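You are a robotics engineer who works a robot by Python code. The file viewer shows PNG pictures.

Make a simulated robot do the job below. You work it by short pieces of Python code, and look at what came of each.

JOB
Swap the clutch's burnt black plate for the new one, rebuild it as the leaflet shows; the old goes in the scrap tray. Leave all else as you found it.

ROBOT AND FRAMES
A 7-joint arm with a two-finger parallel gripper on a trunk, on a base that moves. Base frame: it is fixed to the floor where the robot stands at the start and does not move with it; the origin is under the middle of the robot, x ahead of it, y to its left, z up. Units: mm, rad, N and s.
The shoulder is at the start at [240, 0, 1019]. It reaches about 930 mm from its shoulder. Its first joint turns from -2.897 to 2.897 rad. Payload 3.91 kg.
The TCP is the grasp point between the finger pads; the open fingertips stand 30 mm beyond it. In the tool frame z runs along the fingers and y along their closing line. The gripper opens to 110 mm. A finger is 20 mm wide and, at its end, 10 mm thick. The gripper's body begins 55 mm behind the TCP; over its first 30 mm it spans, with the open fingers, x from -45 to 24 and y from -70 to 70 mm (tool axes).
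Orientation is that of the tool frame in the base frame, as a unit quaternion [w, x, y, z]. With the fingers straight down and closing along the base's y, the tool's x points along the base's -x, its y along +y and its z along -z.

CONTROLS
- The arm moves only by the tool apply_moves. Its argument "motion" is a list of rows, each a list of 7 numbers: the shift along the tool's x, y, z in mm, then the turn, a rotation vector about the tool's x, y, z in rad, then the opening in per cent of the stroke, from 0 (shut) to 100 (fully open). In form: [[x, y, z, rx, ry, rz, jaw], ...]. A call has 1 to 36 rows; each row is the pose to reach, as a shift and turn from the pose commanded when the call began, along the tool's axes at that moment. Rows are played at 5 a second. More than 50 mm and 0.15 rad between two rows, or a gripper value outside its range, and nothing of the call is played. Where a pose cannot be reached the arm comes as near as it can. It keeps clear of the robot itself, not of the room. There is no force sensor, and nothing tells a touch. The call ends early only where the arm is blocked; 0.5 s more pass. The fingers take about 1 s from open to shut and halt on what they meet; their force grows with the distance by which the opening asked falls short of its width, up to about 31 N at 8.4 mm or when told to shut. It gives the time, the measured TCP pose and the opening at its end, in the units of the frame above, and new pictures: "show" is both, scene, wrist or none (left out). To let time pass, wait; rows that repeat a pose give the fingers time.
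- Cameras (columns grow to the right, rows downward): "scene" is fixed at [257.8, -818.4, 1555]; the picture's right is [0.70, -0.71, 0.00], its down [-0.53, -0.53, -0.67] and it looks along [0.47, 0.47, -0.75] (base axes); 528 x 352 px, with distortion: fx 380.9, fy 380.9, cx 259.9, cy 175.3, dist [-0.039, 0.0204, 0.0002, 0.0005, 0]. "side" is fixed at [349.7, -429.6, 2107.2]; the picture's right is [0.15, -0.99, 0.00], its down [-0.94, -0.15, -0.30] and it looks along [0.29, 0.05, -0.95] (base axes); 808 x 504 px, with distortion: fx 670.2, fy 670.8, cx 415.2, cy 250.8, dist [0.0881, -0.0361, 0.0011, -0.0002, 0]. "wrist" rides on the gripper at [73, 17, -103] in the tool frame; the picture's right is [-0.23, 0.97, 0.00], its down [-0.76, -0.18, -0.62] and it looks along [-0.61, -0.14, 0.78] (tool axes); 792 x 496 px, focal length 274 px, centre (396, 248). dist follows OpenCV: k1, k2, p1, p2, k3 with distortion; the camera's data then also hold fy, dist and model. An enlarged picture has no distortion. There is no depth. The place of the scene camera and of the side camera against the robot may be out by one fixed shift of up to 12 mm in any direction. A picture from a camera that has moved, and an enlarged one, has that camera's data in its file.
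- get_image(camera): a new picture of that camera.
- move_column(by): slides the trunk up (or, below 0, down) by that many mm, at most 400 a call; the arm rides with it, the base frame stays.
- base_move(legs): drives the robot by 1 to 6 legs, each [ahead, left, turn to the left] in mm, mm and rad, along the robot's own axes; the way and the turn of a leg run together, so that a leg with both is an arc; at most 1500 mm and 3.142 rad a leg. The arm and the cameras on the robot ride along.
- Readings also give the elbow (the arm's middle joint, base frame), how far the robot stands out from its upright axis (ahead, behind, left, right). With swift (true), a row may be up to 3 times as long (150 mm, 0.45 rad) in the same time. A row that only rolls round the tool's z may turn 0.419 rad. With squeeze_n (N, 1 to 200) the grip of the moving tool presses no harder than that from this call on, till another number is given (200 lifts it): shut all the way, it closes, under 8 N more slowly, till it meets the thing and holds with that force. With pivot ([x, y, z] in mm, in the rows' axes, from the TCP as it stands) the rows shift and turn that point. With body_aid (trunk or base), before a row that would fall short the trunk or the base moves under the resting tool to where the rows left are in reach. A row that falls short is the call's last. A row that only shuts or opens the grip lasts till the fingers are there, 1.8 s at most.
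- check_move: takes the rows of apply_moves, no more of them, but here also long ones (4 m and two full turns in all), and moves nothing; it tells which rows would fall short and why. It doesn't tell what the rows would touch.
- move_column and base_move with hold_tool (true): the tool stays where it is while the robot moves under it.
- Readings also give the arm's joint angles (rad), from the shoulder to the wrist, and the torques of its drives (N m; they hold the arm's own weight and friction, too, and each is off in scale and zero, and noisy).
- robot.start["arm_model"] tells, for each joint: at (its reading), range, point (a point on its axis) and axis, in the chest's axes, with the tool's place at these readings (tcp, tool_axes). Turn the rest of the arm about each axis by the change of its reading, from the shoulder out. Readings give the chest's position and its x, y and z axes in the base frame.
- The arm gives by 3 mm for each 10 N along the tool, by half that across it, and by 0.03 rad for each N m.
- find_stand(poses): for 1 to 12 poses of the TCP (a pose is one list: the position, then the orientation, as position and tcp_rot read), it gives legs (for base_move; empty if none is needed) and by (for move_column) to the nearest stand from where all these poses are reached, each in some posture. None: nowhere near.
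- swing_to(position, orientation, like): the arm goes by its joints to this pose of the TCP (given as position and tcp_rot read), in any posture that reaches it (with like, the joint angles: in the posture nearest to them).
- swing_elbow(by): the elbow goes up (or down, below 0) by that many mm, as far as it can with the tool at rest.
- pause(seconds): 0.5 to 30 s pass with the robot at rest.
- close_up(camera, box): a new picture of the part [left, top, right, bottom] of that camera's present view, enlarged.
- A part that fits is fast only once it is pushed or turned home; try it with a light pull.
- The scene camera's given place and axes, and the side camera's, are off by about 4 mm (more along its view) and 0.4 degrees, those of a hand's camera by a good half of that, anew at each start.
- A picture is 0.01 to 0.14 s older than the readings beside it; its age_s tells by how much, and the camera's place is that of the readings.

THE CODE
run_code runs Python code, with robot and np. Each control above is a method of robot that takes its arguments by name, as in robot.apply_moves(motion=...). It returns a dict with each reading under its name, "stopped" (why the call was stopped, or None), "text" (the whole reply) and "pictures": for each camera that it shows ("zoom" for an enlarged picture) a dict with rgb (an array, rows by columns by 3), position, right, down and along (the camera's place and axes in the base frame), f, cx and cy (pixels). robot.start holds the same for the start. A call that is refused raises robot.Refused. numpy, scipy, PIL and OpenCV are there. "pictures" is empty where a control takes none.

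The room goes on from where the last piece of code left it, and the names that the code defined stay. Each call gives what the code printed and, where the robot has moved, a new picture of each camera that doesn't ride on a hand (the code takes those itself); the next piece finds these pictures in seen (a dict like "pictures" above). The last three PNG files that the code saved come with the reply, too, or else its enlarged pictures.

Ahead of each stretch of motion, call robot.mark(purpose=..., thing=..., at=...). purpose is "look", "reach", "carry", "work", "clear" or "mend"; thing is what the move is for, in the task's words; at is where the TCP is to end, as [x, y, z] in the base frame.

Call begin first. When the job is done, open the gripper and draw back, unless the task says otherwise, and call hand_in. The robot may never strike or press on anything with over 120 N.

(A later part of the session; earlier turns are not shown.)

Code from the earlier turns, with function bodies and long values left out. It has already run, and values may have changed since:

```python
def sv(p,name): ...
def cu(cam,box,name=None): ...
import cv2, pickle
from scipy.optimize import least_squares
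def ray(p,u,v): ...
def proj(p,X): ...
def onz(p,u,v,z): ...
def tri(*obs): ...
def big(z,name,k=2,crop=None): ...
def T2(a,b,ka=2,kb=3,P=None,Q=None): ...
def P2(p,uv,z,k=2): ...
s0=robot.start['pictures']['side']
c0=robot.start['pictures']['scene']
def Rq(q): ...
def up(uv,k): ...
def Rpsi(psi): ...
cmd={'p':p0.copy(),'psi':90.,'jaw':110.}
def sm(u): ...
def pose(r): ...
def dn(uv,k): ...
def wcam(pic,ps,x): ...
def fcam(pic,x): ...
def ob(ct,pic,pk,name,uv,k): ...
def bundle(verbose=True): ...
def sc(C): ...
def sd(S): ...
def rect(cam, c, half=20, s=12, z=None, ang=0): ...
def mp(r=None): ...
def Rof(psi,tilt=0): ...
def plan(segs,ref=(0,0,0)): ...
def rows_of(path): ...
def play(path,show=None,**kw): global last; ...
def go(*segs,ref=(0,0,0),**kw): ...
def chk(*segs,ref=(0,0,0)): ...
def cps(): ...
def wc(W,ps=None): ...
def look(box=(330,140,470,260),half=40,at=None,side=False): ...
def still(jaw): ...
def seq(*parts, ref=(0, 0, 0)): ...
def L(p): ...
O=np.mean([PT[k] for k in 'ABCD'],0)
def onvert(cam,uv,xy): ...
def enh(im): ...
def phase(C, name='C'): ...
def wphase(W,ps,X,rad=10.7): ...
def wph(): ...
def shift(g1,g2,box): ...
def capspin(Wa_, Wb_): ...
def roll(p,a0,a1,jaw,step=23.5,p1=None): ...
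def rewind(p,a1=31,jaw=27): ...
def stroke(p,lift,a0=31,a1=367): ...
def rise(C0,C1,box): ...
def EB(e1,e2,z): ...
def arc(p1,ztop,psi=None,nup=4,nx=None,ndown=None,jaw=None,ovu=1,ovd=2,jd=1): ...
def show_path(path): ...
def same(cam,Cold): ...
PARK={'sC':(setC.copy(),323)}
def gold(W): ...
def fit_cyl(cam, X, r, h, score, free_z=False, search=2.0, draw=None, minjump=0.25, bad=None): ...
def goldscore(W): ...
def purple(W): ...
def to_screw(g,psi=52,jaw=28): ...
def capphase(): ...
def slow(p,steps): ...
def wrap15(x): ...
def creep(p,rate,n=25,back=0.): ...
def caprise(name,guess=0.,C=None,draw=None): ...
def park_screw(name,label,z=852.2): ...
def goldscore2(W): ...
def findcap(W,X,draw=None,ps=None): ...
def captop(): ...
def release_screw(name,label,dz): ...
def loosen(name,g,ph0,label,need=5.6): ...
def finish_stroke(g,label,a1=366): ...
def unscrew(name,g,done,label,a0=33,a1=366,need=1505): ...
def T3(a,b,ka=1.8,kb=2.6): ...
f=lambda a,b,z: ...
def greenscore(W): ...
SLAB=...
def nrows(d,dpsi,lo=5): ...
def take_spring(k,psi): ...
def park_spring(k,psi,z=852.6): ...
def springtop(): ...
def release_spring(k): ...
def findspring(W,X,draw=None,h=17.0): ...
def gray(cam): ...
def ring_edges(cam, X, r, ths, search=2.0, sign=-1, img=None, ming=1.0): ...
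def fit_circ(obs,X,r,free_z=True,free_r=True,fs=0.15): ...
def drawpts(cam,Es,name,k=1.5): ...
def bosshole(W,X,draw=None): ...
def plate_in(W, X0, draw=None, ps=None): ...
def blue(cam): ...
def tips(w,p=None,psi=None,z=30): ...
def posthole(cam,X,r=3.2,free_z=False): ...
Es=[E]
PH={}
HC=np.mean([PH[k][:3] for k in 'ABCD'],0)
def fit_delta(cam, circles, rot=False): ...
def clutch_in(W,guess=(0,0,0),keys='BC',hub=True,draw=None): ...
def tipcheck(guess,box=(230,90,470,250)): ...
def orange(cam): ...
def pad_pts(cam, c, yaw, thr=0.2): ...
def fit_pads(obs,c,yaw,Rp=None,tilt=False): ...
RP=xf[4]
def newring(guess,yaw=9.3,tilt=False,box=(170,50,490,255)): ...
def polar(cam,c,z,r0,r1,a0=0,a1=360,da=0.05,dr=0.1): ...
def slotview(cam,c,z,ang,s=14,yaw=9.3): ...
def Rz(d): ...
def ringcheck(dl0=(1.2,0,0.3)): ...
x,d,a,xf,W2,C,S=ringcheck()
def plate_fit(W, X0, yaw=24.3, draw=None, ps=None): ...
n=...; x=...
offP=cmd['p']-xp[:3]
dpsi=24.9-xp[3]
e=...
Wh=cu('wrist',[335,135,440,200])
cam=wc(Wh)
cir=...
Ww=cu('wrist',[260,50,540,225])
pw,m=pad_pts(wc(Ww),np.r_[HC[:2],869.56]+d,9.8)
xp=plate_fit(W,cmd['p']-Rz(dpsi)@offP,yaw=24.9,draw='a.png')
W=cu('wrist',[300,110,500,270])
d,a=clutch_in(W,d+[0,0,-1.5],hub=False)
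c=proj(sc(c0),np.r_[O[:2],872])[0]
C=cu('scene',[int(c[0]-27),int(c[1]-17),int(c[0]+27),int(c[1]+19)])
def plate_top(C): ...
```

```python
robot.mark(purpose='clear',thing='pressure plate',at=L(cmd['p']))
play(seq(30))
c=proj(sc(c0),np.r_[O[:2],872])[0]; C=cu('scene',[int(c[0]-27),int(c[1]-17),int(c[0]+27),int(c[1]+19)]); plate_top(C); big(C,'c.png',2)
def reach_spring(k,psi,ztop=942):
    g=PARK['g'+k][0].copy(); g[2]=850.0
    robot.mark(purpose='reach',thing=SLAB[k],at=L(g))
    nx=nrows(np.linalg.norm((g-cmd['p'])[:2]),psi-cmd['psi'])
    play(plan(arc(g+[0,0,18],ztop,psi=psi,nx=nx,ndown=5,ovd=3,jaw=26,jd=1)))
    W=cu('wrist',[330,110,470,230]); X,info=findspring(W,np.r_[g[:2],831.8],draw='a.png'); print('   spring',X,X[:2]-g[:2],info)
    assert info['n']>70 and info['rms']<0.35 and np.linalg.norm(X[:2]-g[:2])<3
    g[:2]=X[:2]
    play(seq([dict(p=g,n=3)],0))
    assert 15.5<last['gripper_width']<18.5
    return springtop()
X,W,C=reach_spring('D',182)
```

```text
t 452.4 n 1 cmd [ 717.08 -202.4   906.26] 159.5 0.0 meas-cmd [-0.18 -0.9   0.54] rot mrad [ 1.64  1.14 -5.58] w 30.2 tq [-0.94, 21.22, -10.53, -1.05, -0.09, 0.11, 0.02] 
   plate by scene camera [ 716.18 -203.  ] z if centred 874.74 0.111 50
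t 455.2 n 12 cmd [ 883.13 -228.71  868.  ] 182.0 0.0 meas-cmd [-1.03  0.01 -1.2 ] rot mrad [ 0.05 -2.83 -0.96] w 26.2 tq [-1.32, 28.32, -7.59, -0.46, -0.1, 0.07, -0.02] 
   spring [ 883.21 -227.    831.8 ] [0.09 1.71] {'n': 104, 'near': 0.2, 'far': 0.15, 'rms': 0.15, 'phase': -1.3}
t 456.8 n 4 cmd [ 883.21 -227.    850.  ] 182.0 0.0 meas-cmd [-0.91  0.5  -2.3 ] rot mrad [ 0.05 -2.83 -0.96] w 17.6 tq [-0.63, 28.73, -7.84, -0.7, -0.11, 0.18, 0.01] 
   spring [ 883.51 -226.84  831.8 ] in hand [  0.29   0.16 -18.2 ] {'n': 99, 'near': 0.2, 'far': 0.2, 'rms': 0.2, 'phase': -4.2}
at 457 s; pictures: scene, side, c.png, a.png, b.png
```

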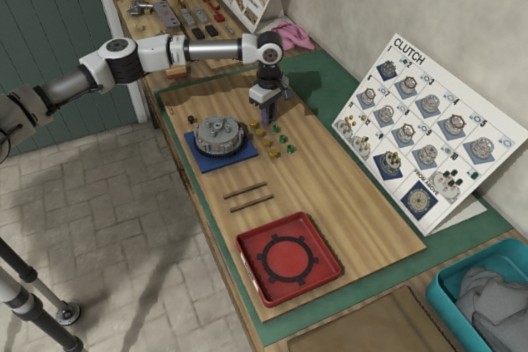

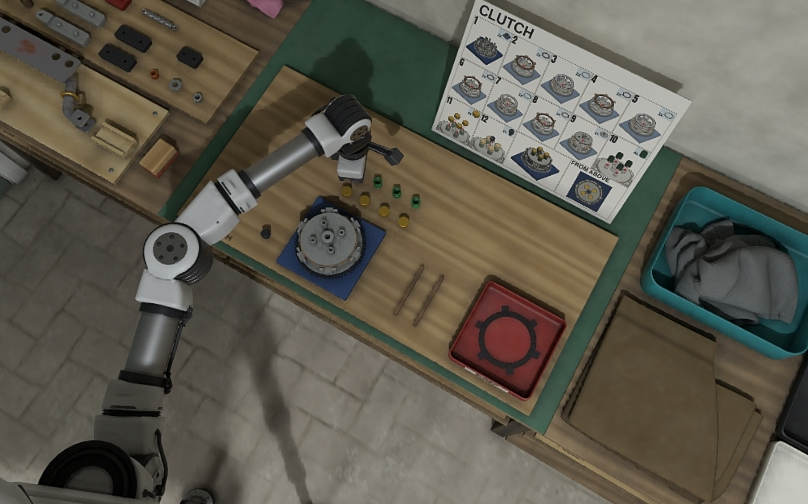

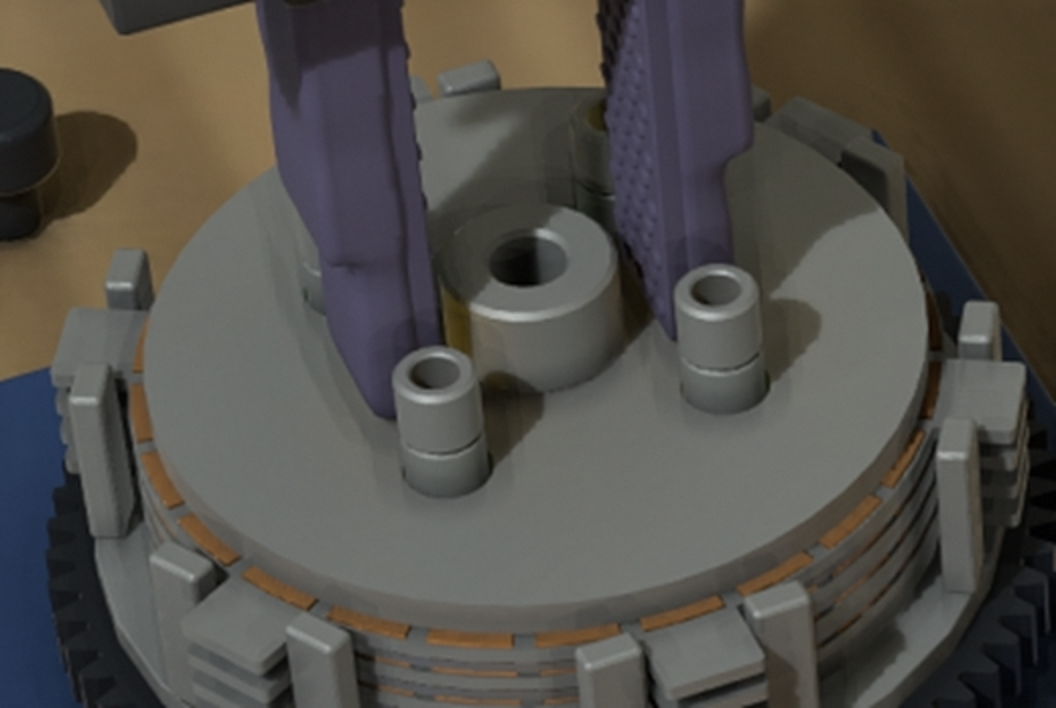

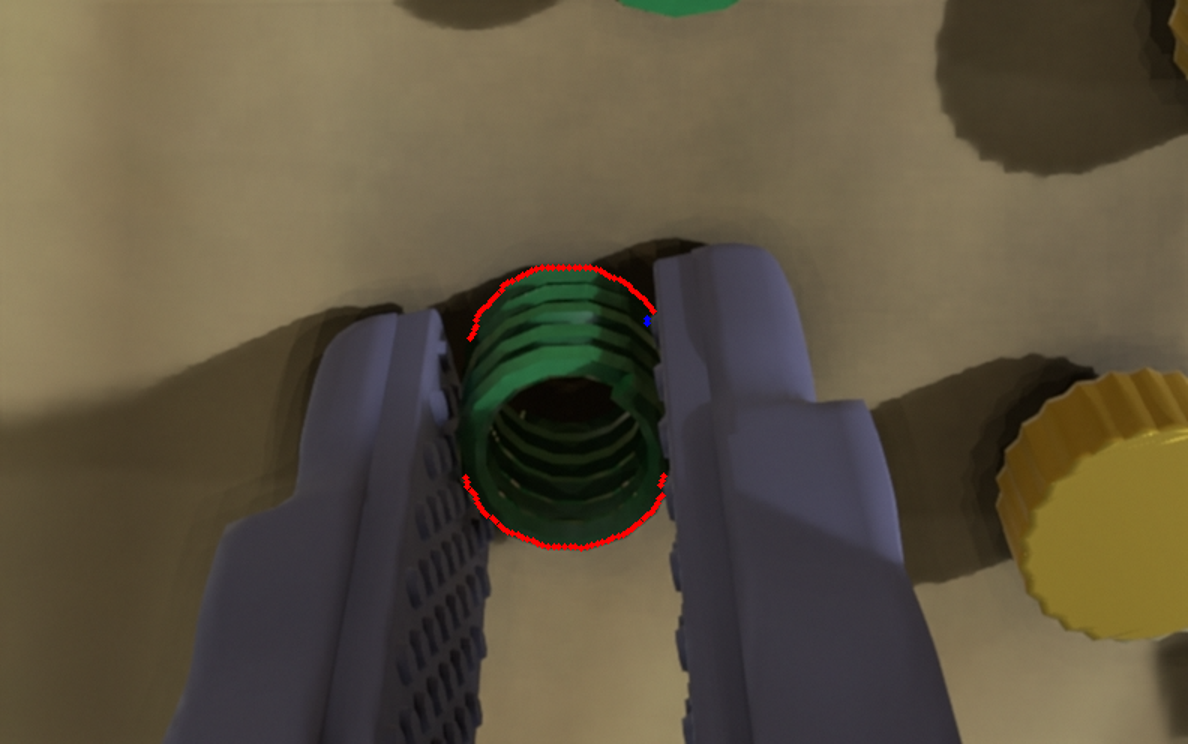

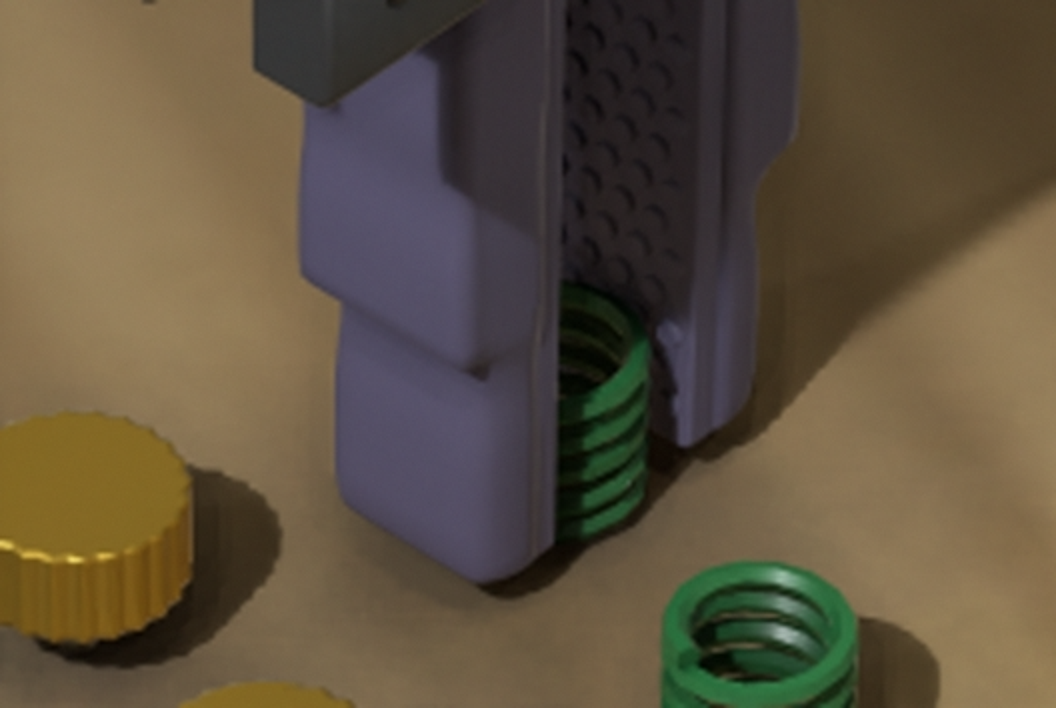

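```python
Xm=EB(115,-32,832); c=proj(sd(s0),Xm)[0]
Sall=cu('side',[int(c[0]-56),int(c[1]-35),int(c[0]+56),int(c[1]+35)]); c=proj(sc(c0),Xm)[0]; Call=cu('scene',[int(c[0]-39),int(c[1]-26),int(c[0]+39),int(c[1]+26)])
SF={}
for k in 'ABCD':
    X0=np.r_[PARK['s'+k][0][:2],831.9]
    try:
        Xs,i1=fit_cyl(sd(Sall),X0,10.65,10,goldscore2(Sall),search=3)
    except Exception as e: Xs=None;i1=None
    Xc,i2=fit_cyl(sc(Call),X0,10.65,10,goldscore2(Call),search=3)
    print(k,Xs,Xc,i1,i2)
    if Xs is not None: print('   ',tri((sd(Sall),*proj(sd(Sall),Xs)[0]),(sc(Call),*proj(sc(Call),Xc)[0])))
    SF[k]=(Xs,Xc)
Wf=robot.get_image(camera='wrist')['pictures']['wrist']; big(Wf,'a.png',1.5); big(Sall,'b.png',1.2); big(Call,'c.png',1.6)
```

```text
A [ 821.64 -251.07  831.9 ] [ 821.45 -251.58  831.9 ] {'n': 106, 'near': 0.15, 'far': 0.18, 'rms': 0.16, 'phase': 1.4} {'n': 103, 'near': 0.02, 'far': -0.01, 'rms': 0.19, 'phase': -4.0}
    (array([ 821.9 , -251.07,  831.24]), [0.03, 0.03])
B [ 804.82 -294.17  831.9 ] [ 804.58 -294.52  831.9 ] {'n': 104, 'near': 0.16, 'far': 0.19, 'rms': 0.19, 'phase': -5.5} {'n': 102, 'near': 0.02, 'far': 0.05, 'rms': 0.2, 'phase': 2.4}
    (array([ 804.96, -294.18,  831.4 ]), [0.04, 0.04])
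C [ 788.44 -336.54  831.9 ] [ 788.09 -336.85  831.9 ] {'n': 106, 'near': 0.21, 'far': 0.23, 'rms': 0.23, 'phase': -5.0} {'n': 105, 'near': 0.21, 'far': 0.12, 'rms': 0.2, 'phase': -1.6}
    (array([ 788.54, -336.53,  831.36]), [0.09, 0.09])
D [ 835.79 -211.17  831.9 ] [ 835.56 -211.9   831.9 ] {'n': 106, 'near': 0.16, 'far': 0.18, 'rms': 0.17, 'phase': 4.7} {'n': 102, 'near': 0.12, 'far': 0.03, 'rms': 0.21, 'phase': 3.5}
    (array([ 836.19, -211.12,  830.98]), [0.07, 0.07])
at 457 s; pictures: a.png, b.png, c.png
```

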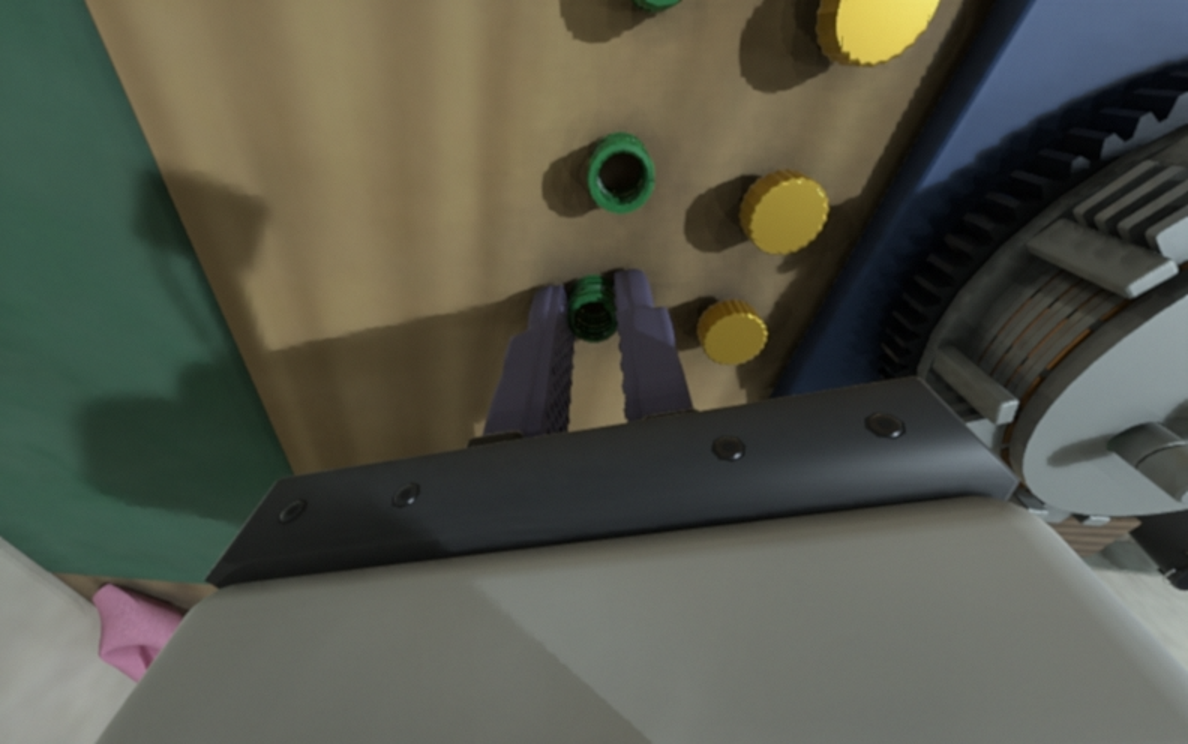

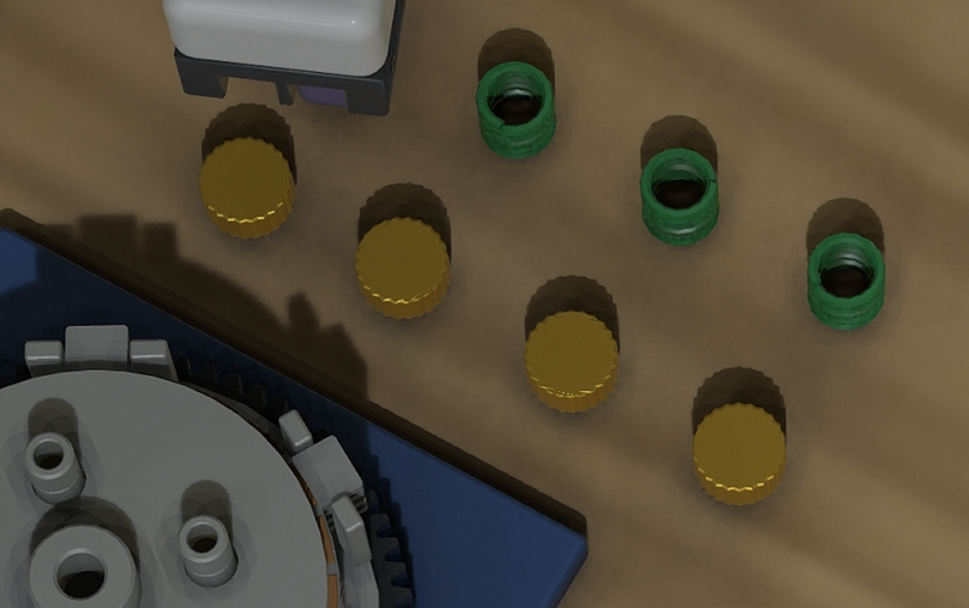

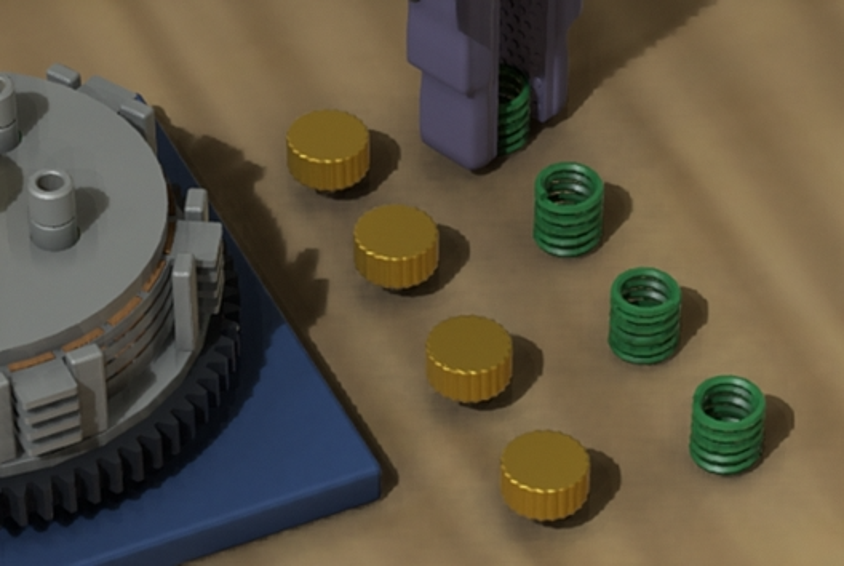

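```python
FX={}
for k in 'ABCD':
    Xs,Xc=SF[k]; FX['s'+k]=onz(sd(Sall),*proj(sd(Sall),Xs)[0],831.25)
for k in 'ABC':
    X0=np.r_[PARK['g'+k][0][:2],831.8]
    Xs,i1=fit_cyl(sd(Sall),X0,8.8,17,greenscore(Sall),search=3); Xc,i2=fit_cyl(sc(Call),X0,8.8,17,greenscore(Call),search=3)
    X,e=tri((sd(Sall),*proj(sd(Sall),Xs)[0]),(sc(Call),*proj(sc(Call),Xc)[0])); print(k,X,e); FX['g'+k]=onz(sd(Sall),*proj(sd(Sall),Xs)[0],831.6)
def board_delta(keys):
    obs=[]; cam0=wc(dict(f=274.,cx=396.,cy=248.,rgb=None))
    for k in keys:
        c=proj(cam0,FX[k]+[0,0,-5])[0]
        if not(45<c[0]<745 and 35<c[1]<250): continue
        box=[int(np.clip(c[0]-70,0,652)),int(np.clip(c[1]-44,0,408))]; box+=[box[0]+140,box[1]+88]
        W=cu('wrist',box)
        try: X,info=(fit_cyl(wc(W),FX[k],10.75,10,goldscore2(W),bad=purple(W),search=3) if k[0]=='s' else fit_cyl(wc(W),FX[k],8.85,17,greenscore(W),bad=purple(W),search=3))
        except Exception as e: continue
        if info['n']>70 and info['rms']<0.45: obs.append((k,*ray(wc(W),*proj(wc(W),X)[0])))
    m=np.mean([FX[k] for k,_,_ in obs],0)
    def res(x): return np.concatenate([(o+D*((FX[k][2]+x[2]-o[2])/D[2])-(m+Rz(x[3])@(FX[k]-m)+x[:3]))[:2] for k,o,D in obs])
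    s=least_squares(res,np.zeros(4)); print('   board',[k for k,_,_ in obs],s.x,np.round(res(s.x),2)); return s.x[:3]
db=board_delta(['sA','sB','sC','sD','gA','gB','gC'])
W=cu('wrist',[330,140,470,260]); X,info=findspring(W,np.r_[cmd['p'][:2],831.6+db[2]],draw='a.png'); print(X,info,'tool',Rof(cmd['psi']).T@(X-cmd['p']))
```

```text
A [ 866.28 -270.02  831.74] [0.02, 0.02]
B [ 850.69 -311.92  831.38] [0.01, 0.01]
C [ 835.51 -354.1   831.98] [0.07, 0.07]
   board ['sA', 'sD', 'gA'] [ 0.68 -0.23  3.67  0.09] [-0.15  0.17  0.   -0.16  0.14 -0.  ]
[ 883.01 -228.77  835.27] {'n': 96, 'near': -0.12, 'far': -0.15, 'rms': 0.15, 'phase': -5.9} tool [ 1.76  0.27 14.73]
at 457 s; pictures: a.png
```

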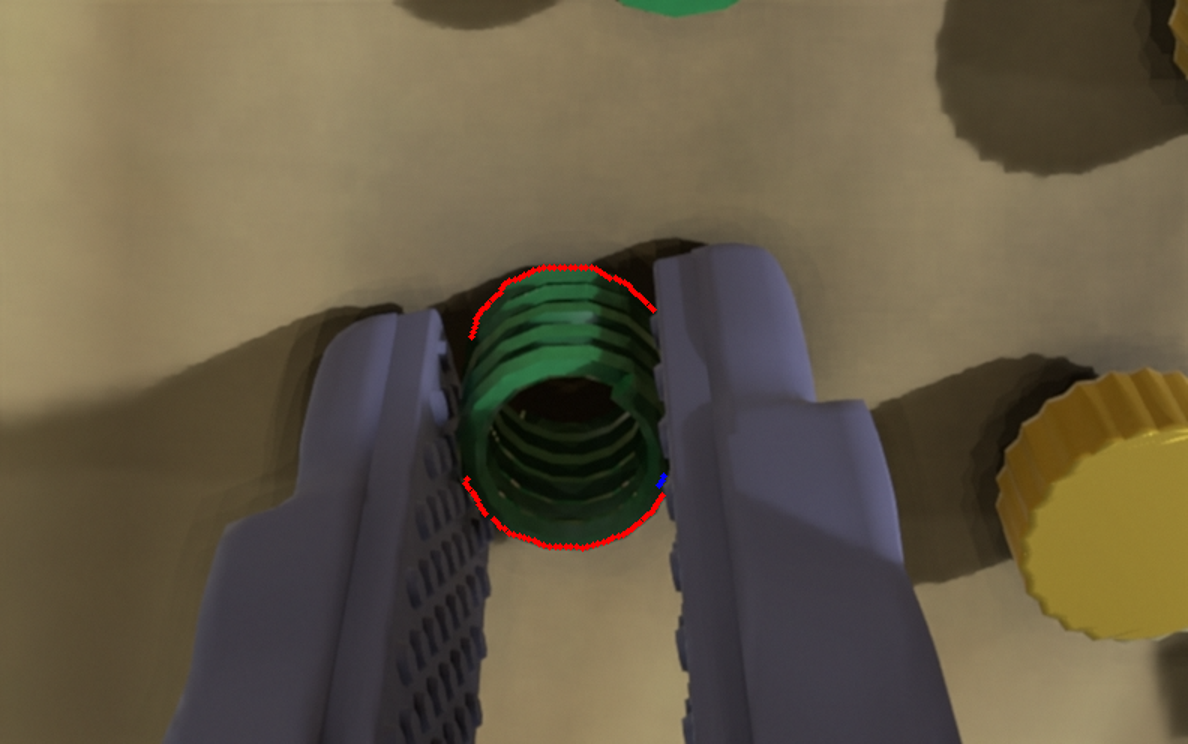

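```python
def side_edge(cam,X,zs,side,score,r=8.9,search=3.0,thr=0.5):
    # lateral place of a silhouette (side +1: picture's right) of an upright thing about X, at heights zs
    v=np.array(X)-cam['position']; t=np.array([v[1],-v[0],0]); t/=np.linalg.norm(t)
    rr=np.arange(r-search,r+search,0.03); P=np.r_[X[:2],0]+side*rr[None,:,None]*t+np.array(zs)[:,None,None]*np.array([0,0,1.])
    uv=proj(cam,P.reshape(-1,3)).reshape(len(zs),-1,2).astype(np.float32); S=cv2.remap(score,uv[...,0],uv[...,1],cv2.INTER_LINEAR)
    e=np.array([rr[np.nonzero(s>thr)[0].max()] if (s>thr).any() else np.nan for s in S]); return e,t
c=proj(sc(c0),EB(165,12,825))[0]; C=cu('scene',[int(c[0]-15),int(c[1]-10),int(c[0]+15),int(c[1]+10)]); big(C,'b.png',2)
zs=np.arange(817,830,0.25)
for nm,X0 in (('A',FX['gA']),('D',np.array([882.33,-228.54,831.6]))):
    eR,t=side_edge(sc(C),X0,zs,1,greenscore(C)); eL,t=side_edge(sc(C),X0,zs,-1,greenscore(C))
    print(nm,np.nanpercentile(eR,[50,80]),np.nanpercentile(eL,[50,80]) if np.isfinite(eL).any() else None,t)
    print(fit_cyl(sc(C),X0,8.8,17,greenscore(C),bad=purple(C),draw='c.png'))
```

```text
A [8.87 9.05] [8.5  8.54] [ 0.67 -0.74  0.  ]
(array([ 866.44, -269.95,  831.6 ]), {'n': 106, 'near': 0.05, 'far': 0.08, 'rms': 0.1, 'phase': -5.4})
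D [8.69 8.75] None [ 0.69 -0.73  0.  ]
(array([ 882.08, -228.36,  831.6 ]), {'n': 48, 'near': 0.03, 'far': -0.02, 'rms': 0.05, 'phase': 0.4})
at 457 s; pictures: b.png, c.png
```

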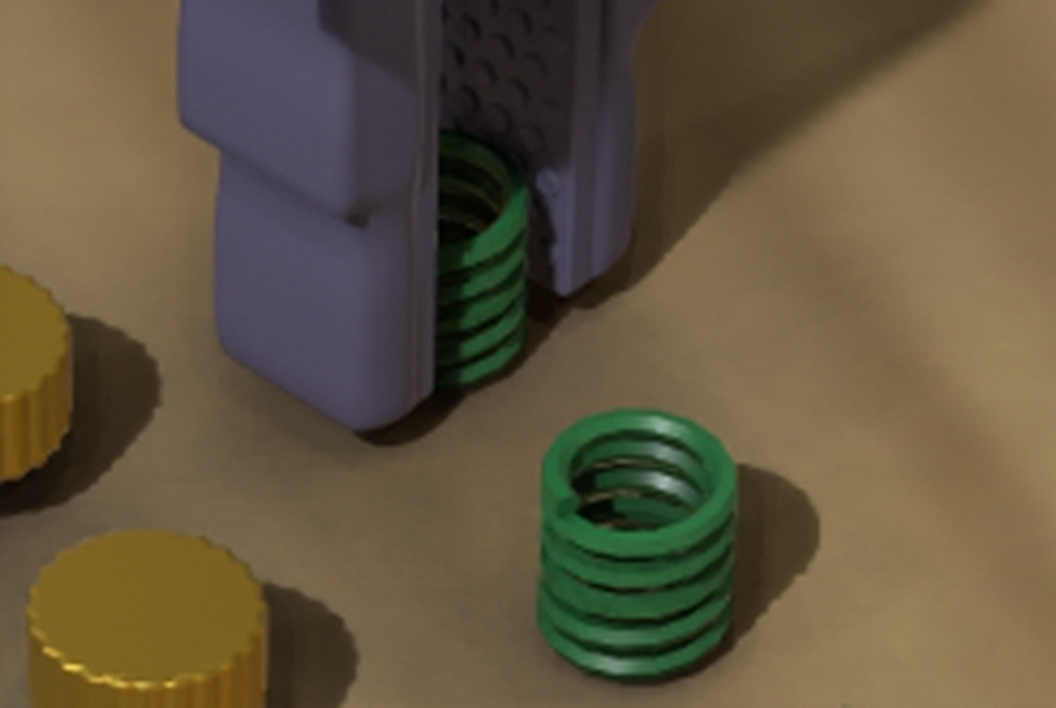

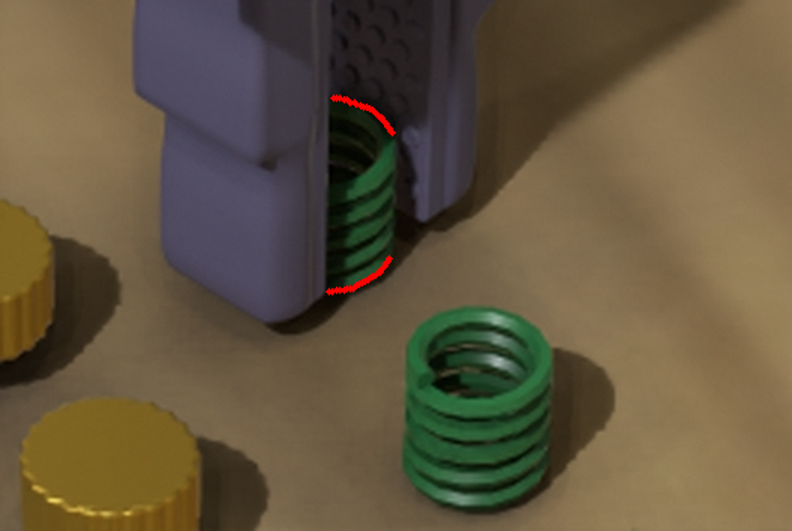

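```python
def posts_in(W,guess,keys,ps=None,draw=None):
    cam=wc(W,ps); cir=[]; used=''
    for k in keys:
        c=proj(cam,PH[k][:3]+guess)[0]
        if not(25<c[0]<cam['rgb'].shape[1]-25 and 25<c[1]<cam['rgb'].shape[0]-25): continue
        try: y,Ek,m,n=posthole(cam,PH[k][:3]+guess)
        except Exception: continue
        if n>=28 and m<0.06 and abs(y[3]-3.29)<0.15: cir.append((Ek,PH[k][:3],3.29)); used+=k
    if draw: drawpts(cam,[c[0] for c in cir],draw)
    assert len(used)>=2,used
    d,a,m=fit_delta(cam,cir,rot=True); print('   posts',used,d,round(a,2),round(m,3)); return d,a
def hover_spring(k,psi,inh):
    R=Rof(psi); seat=np.r_[PH[k][:2],874.8+17.2]+np.array([0.8,-0.1,0.5])-R@inh
    robot.mark(purpose='carry',thing=SLAB[k],at=L(seat))
    nx=nrows(np.linalg.norm((seat-cmd['p'])[:2]),psi-cmd['psi'],lo=6)
    play(plan([dict(p=np.r_[cmd['p'][:2],940],n=5),dict(p=np.r_[seat[:2],940],psi=psi,n=nx,ov=2),dict(p=seat+[0,0,20.5],n=3,ov=1)]))
    return aim_spring(k,inh)
def aim_spring(k,inh):
    W=cu('wrist',[290,90,510,240]); d,a=posts_in(W,np.array([0.8,-0.1,0.5]),[q for q in 'ABCD' if q!=k],draw='a.png')
    Wz=cu('wrist',[330,140,470,260]); X,info=findspring(Wz,cmd['p']+Rof(cmd['psi'])@inh,draw='c.png')
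    post=HC+Rz(a)@(PH[k][:3]-HC)+d; err=X-post
    c=proj(sc(c0),X+[0,0,-12])[0]; C=cu('scene',[int(c[0]-15),int(c[1]-10),int(c[0]+15),int(c[1]+10)]); big(C,'b.png',2)
    print('   spring in tool',Rof(cmd['psi']).T@(X-cmd['p']),info,'\n   spring minus post',err[:2],'bottom above post top %.1f'%(err[2]-17.2-0.4))
    try:
        Xc,ic=fit_cyl(sc(C),X-d,8.8,17,greenscore(C),bad=purple(C)); print('   scene camera: spring minus post',(Xc-PH[k][:3])[:2],ic)
    except Exception as e: print('   no scene fit')
    return err,d,C
inh=np.array([1.5,0.15,15.2])
err,d,C=hover_spring('D',192,inh)
```

```text
t 459.7 n 13 cmd [ 704.96 -175.91  928.2 ] 192.0 0.0 meas-cmd [-1.96  0.51 -0.6 ] rot mrad [-0.59  5.62  1.57] w 17.6 tq [-1.27, 20.17, -10.46, -1.62, -0.01, 0.06, 0.0] 
   posts AC [2.26 0.15 1.24] -0.05 0.06
   spring in tool [ 1.46  0.32 15.2 ] {'n': 88, 'near': -0.13, 'far': -0.18, 'rms': 0.16, 'phase': 7.4} 
   spring minus post [-1.65 -0.25] bottom above post top 2.7
   scene camera: spring minus post [-1.83 -0.34] {'n': 50, 'near': 0.01, 'far': -0.05, 'rms': 0.08, 'phase': -3.7}
at 460 s; pictures: scene, side, a.png, c.png, b.png
```

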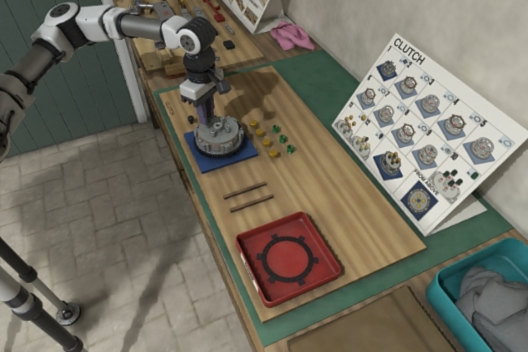

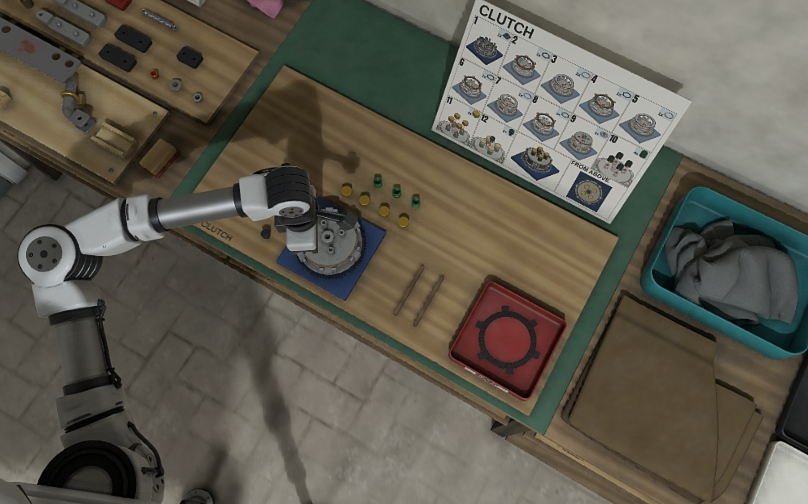

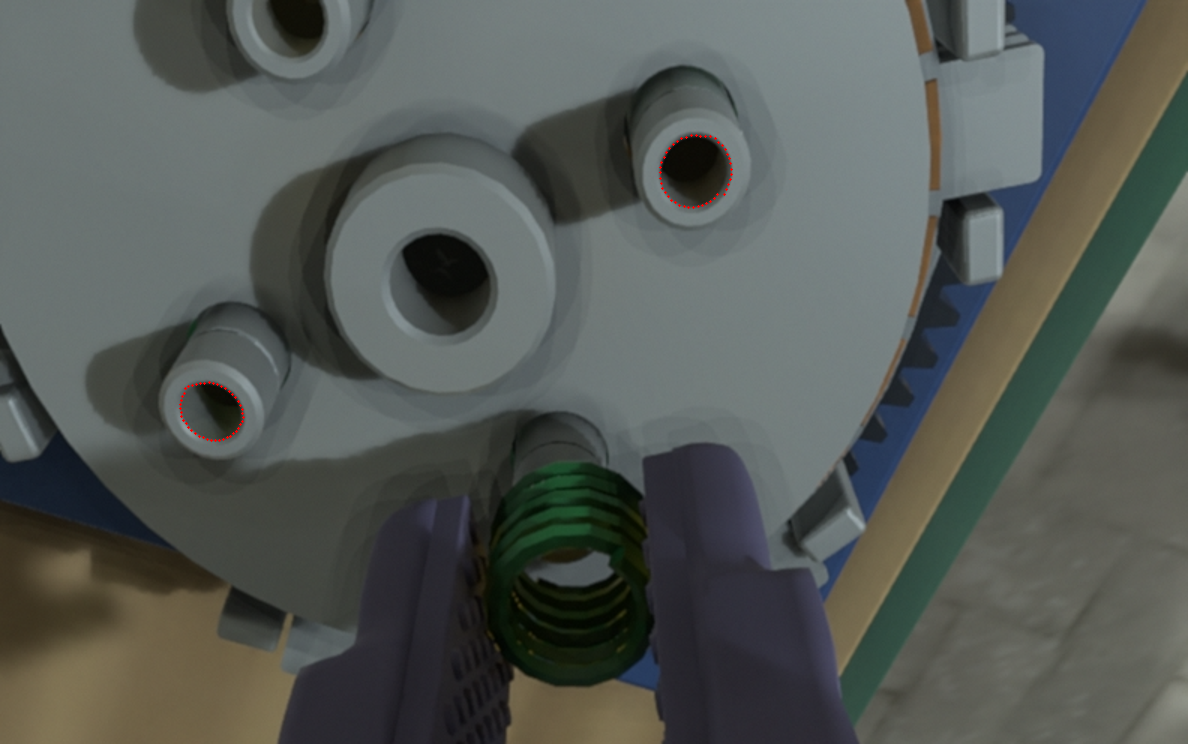

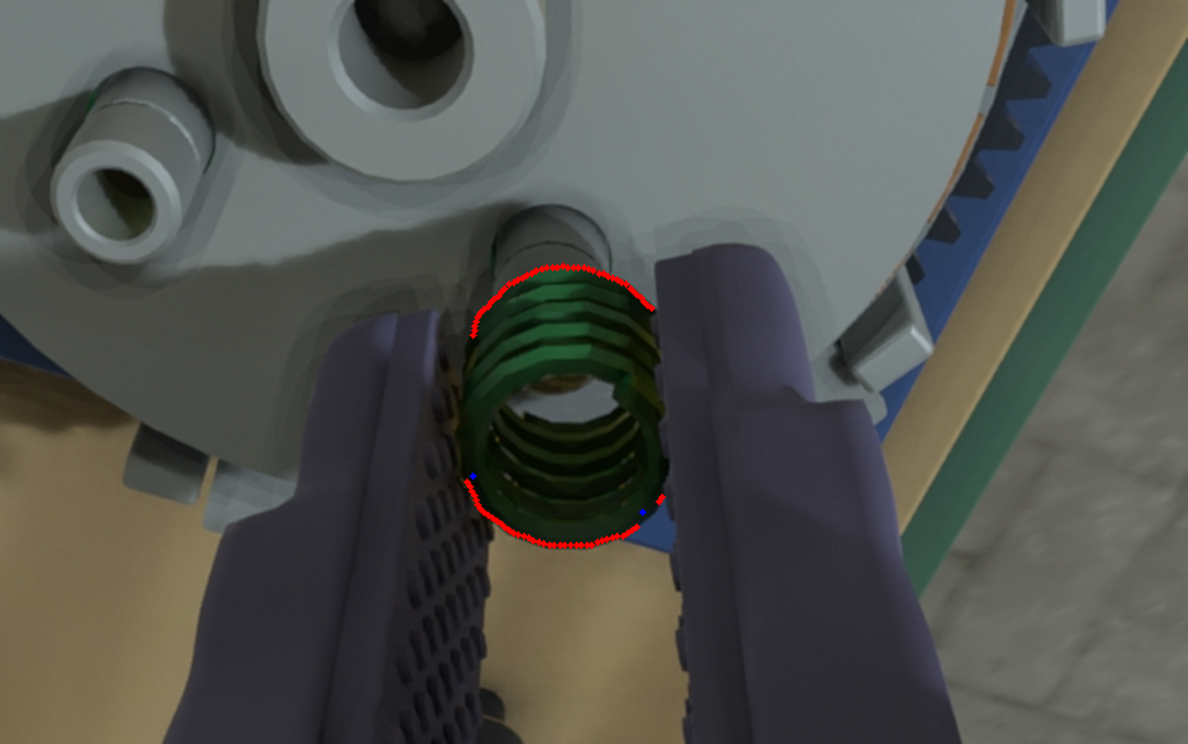

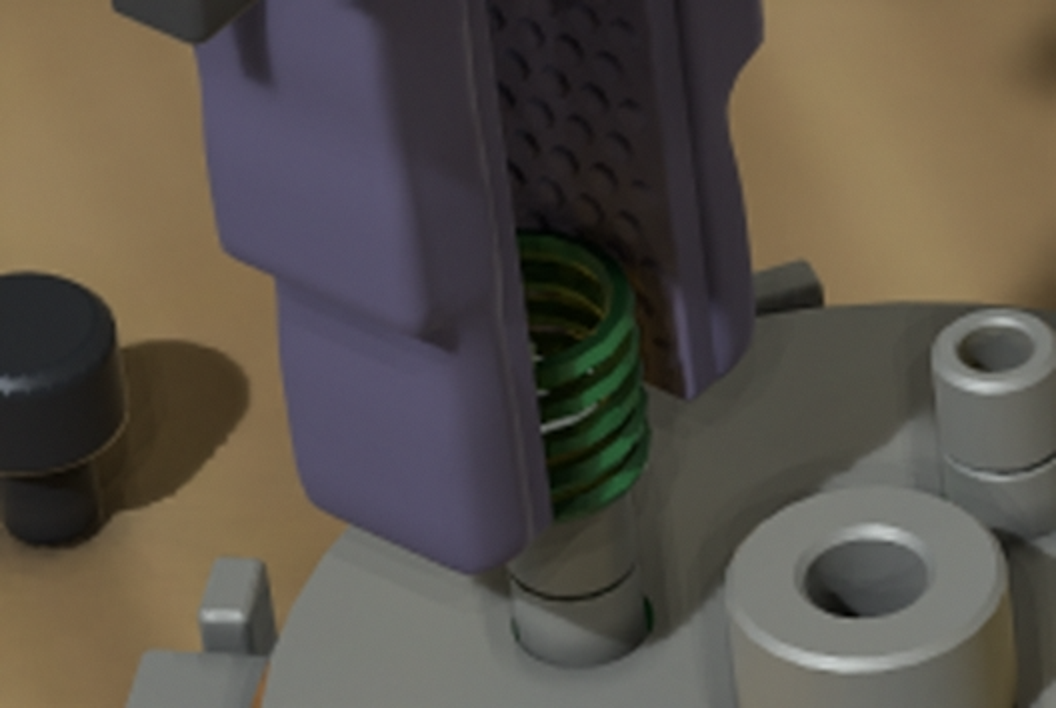

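```python
go(dict(p=cmd['p']+[1.5,0.25,-1.5],n=2))
err,d,C=aim_spring('D',inh)
```

```text
t 460.4 n 2 cmd [ 706.46 -175.66  926.7 ] 192.0 0.0 meas-cmd [-0.26 -1.24 -0.9 ] rot mrad [-1.85  4.07  1.57] w 17.6 tq [-0.24, 20.05, -10.08, -2.05, -0.1, 0.14, 0.07] 
   posts AC [0.85 0.13 0.96] -0.09 0.053
   spring in tool [ 1.48  0.29 15.2 ] {'n': 92, 'near': -0.14, 'far': -0.15, 'rms': 0.15, 'phase': -2.2} 
   spring minus post [ 1.27 -0.01] bottom above post top 1.4
   scene camera: spring minus post [ 1.14 -0.19] {'n': 49, 'near': 0.03, 'far': 0.02, 'rms': 0.09, 'phase': -6.7}
at 460 s; pictures: scene, side, a.png, c.png, b.png
```

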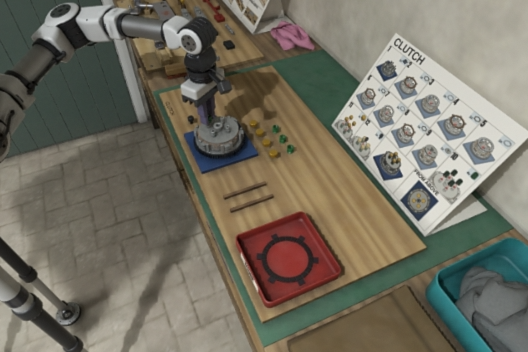

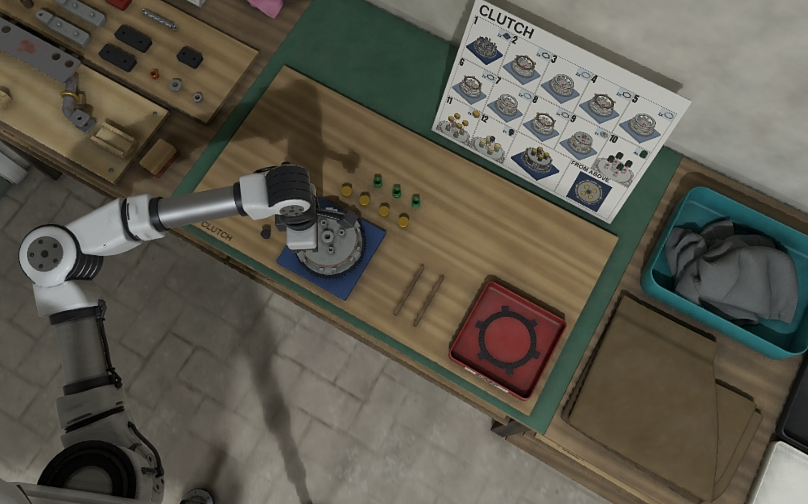

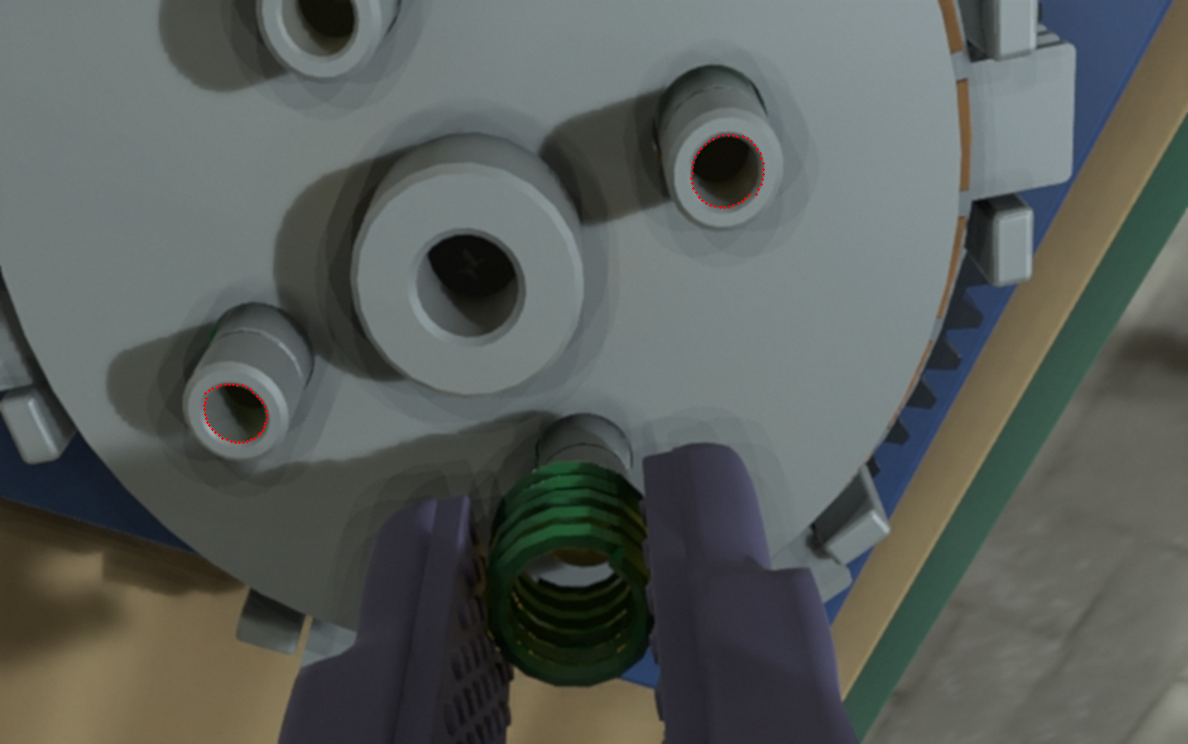

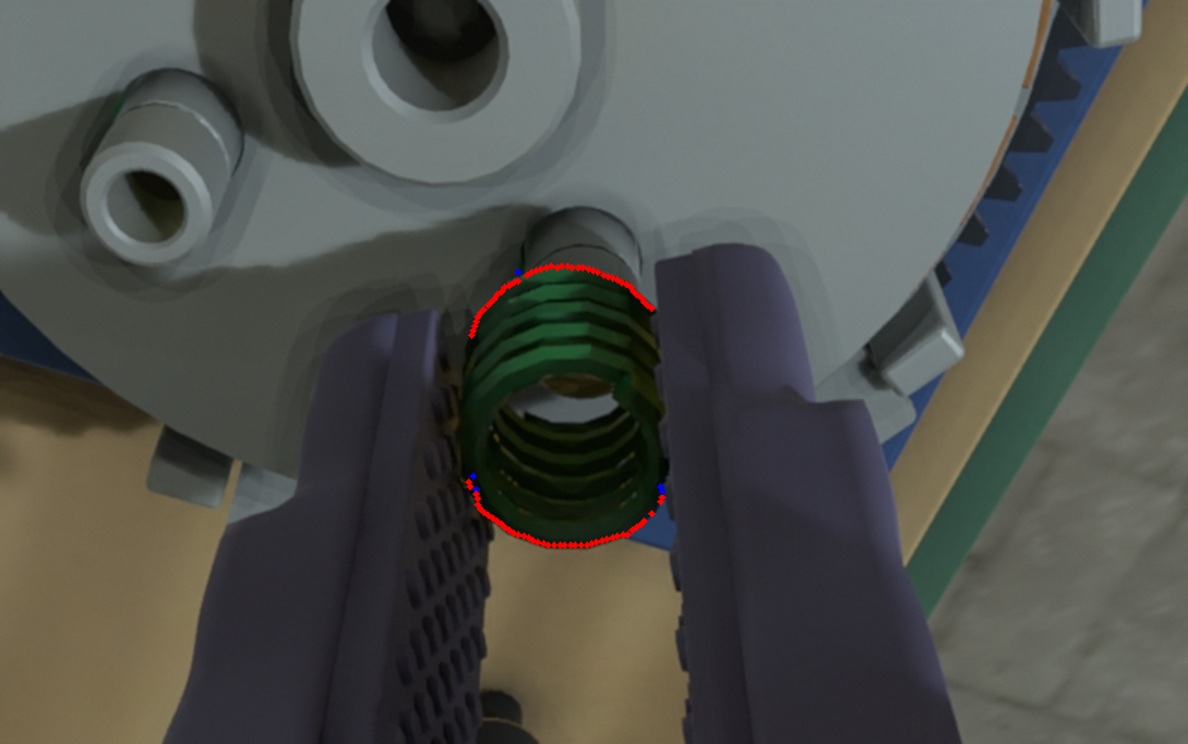

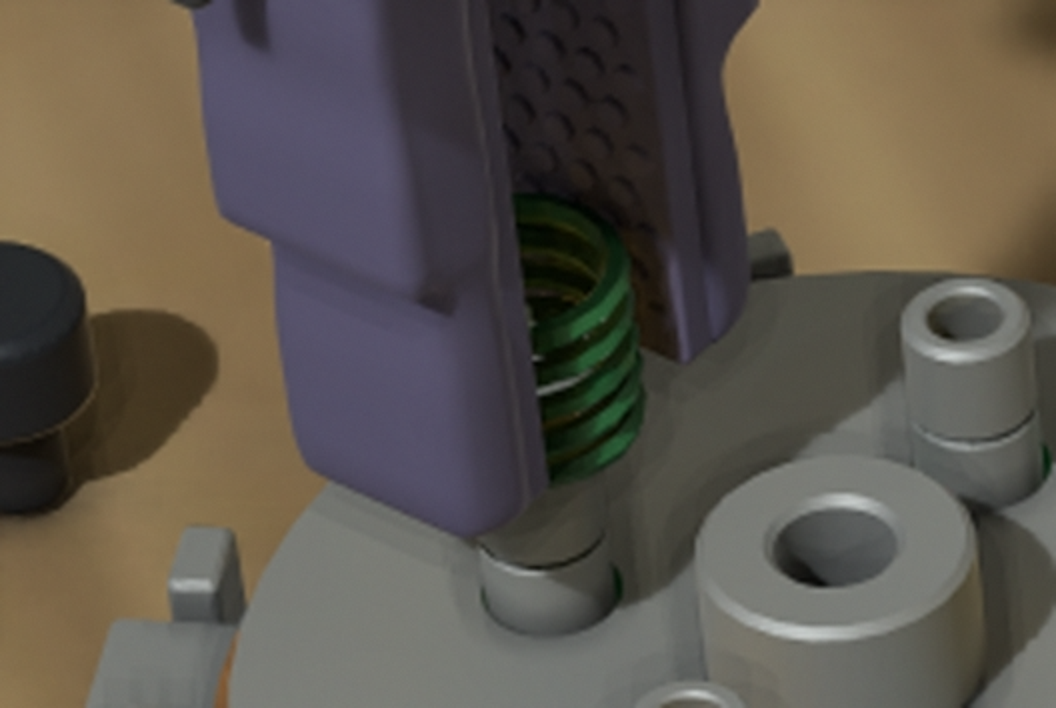

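```python
p=cmd['p']+[-1.2,0.05,0]
go(dict(p=p,n=2),dict(p=p+[0,0,-5],n=4,ov=1))
err,d,C=aim_spring('D',inh)
```

```text
t 461.6 n 5 cmd [ 705.26 -175.61  921.7 ] 192.0 0.0 meas-cmd [-1.66 -0.19 -0.2 ] rot mrad [0.96 4.37 1.57] w 17.6 tq [-0.73, 20.23, -10.28, -1.55, -0.05, 0.06, -0.02] 
   posts AC [ 1.13 -0.23  0.83] -0.08 0.048
   spring in tool [ 1.46  0.27 15.2 ] {'n': 96, 'near': -0.1, 'far': -0.15, 'rms': 0.15, 'phase': 3.3} 
   spring minus post [-0.19  0.43] bottom above post top -3.4
   scene camera: spring minus post [-0.52  0.18] {'n': 50, 'near': 0.0, 'far': 0.0, 'rms': 0.06, 'phase': 1.9}
at 462 s; pictures: scene, side, a.png, c.png, b.png
```

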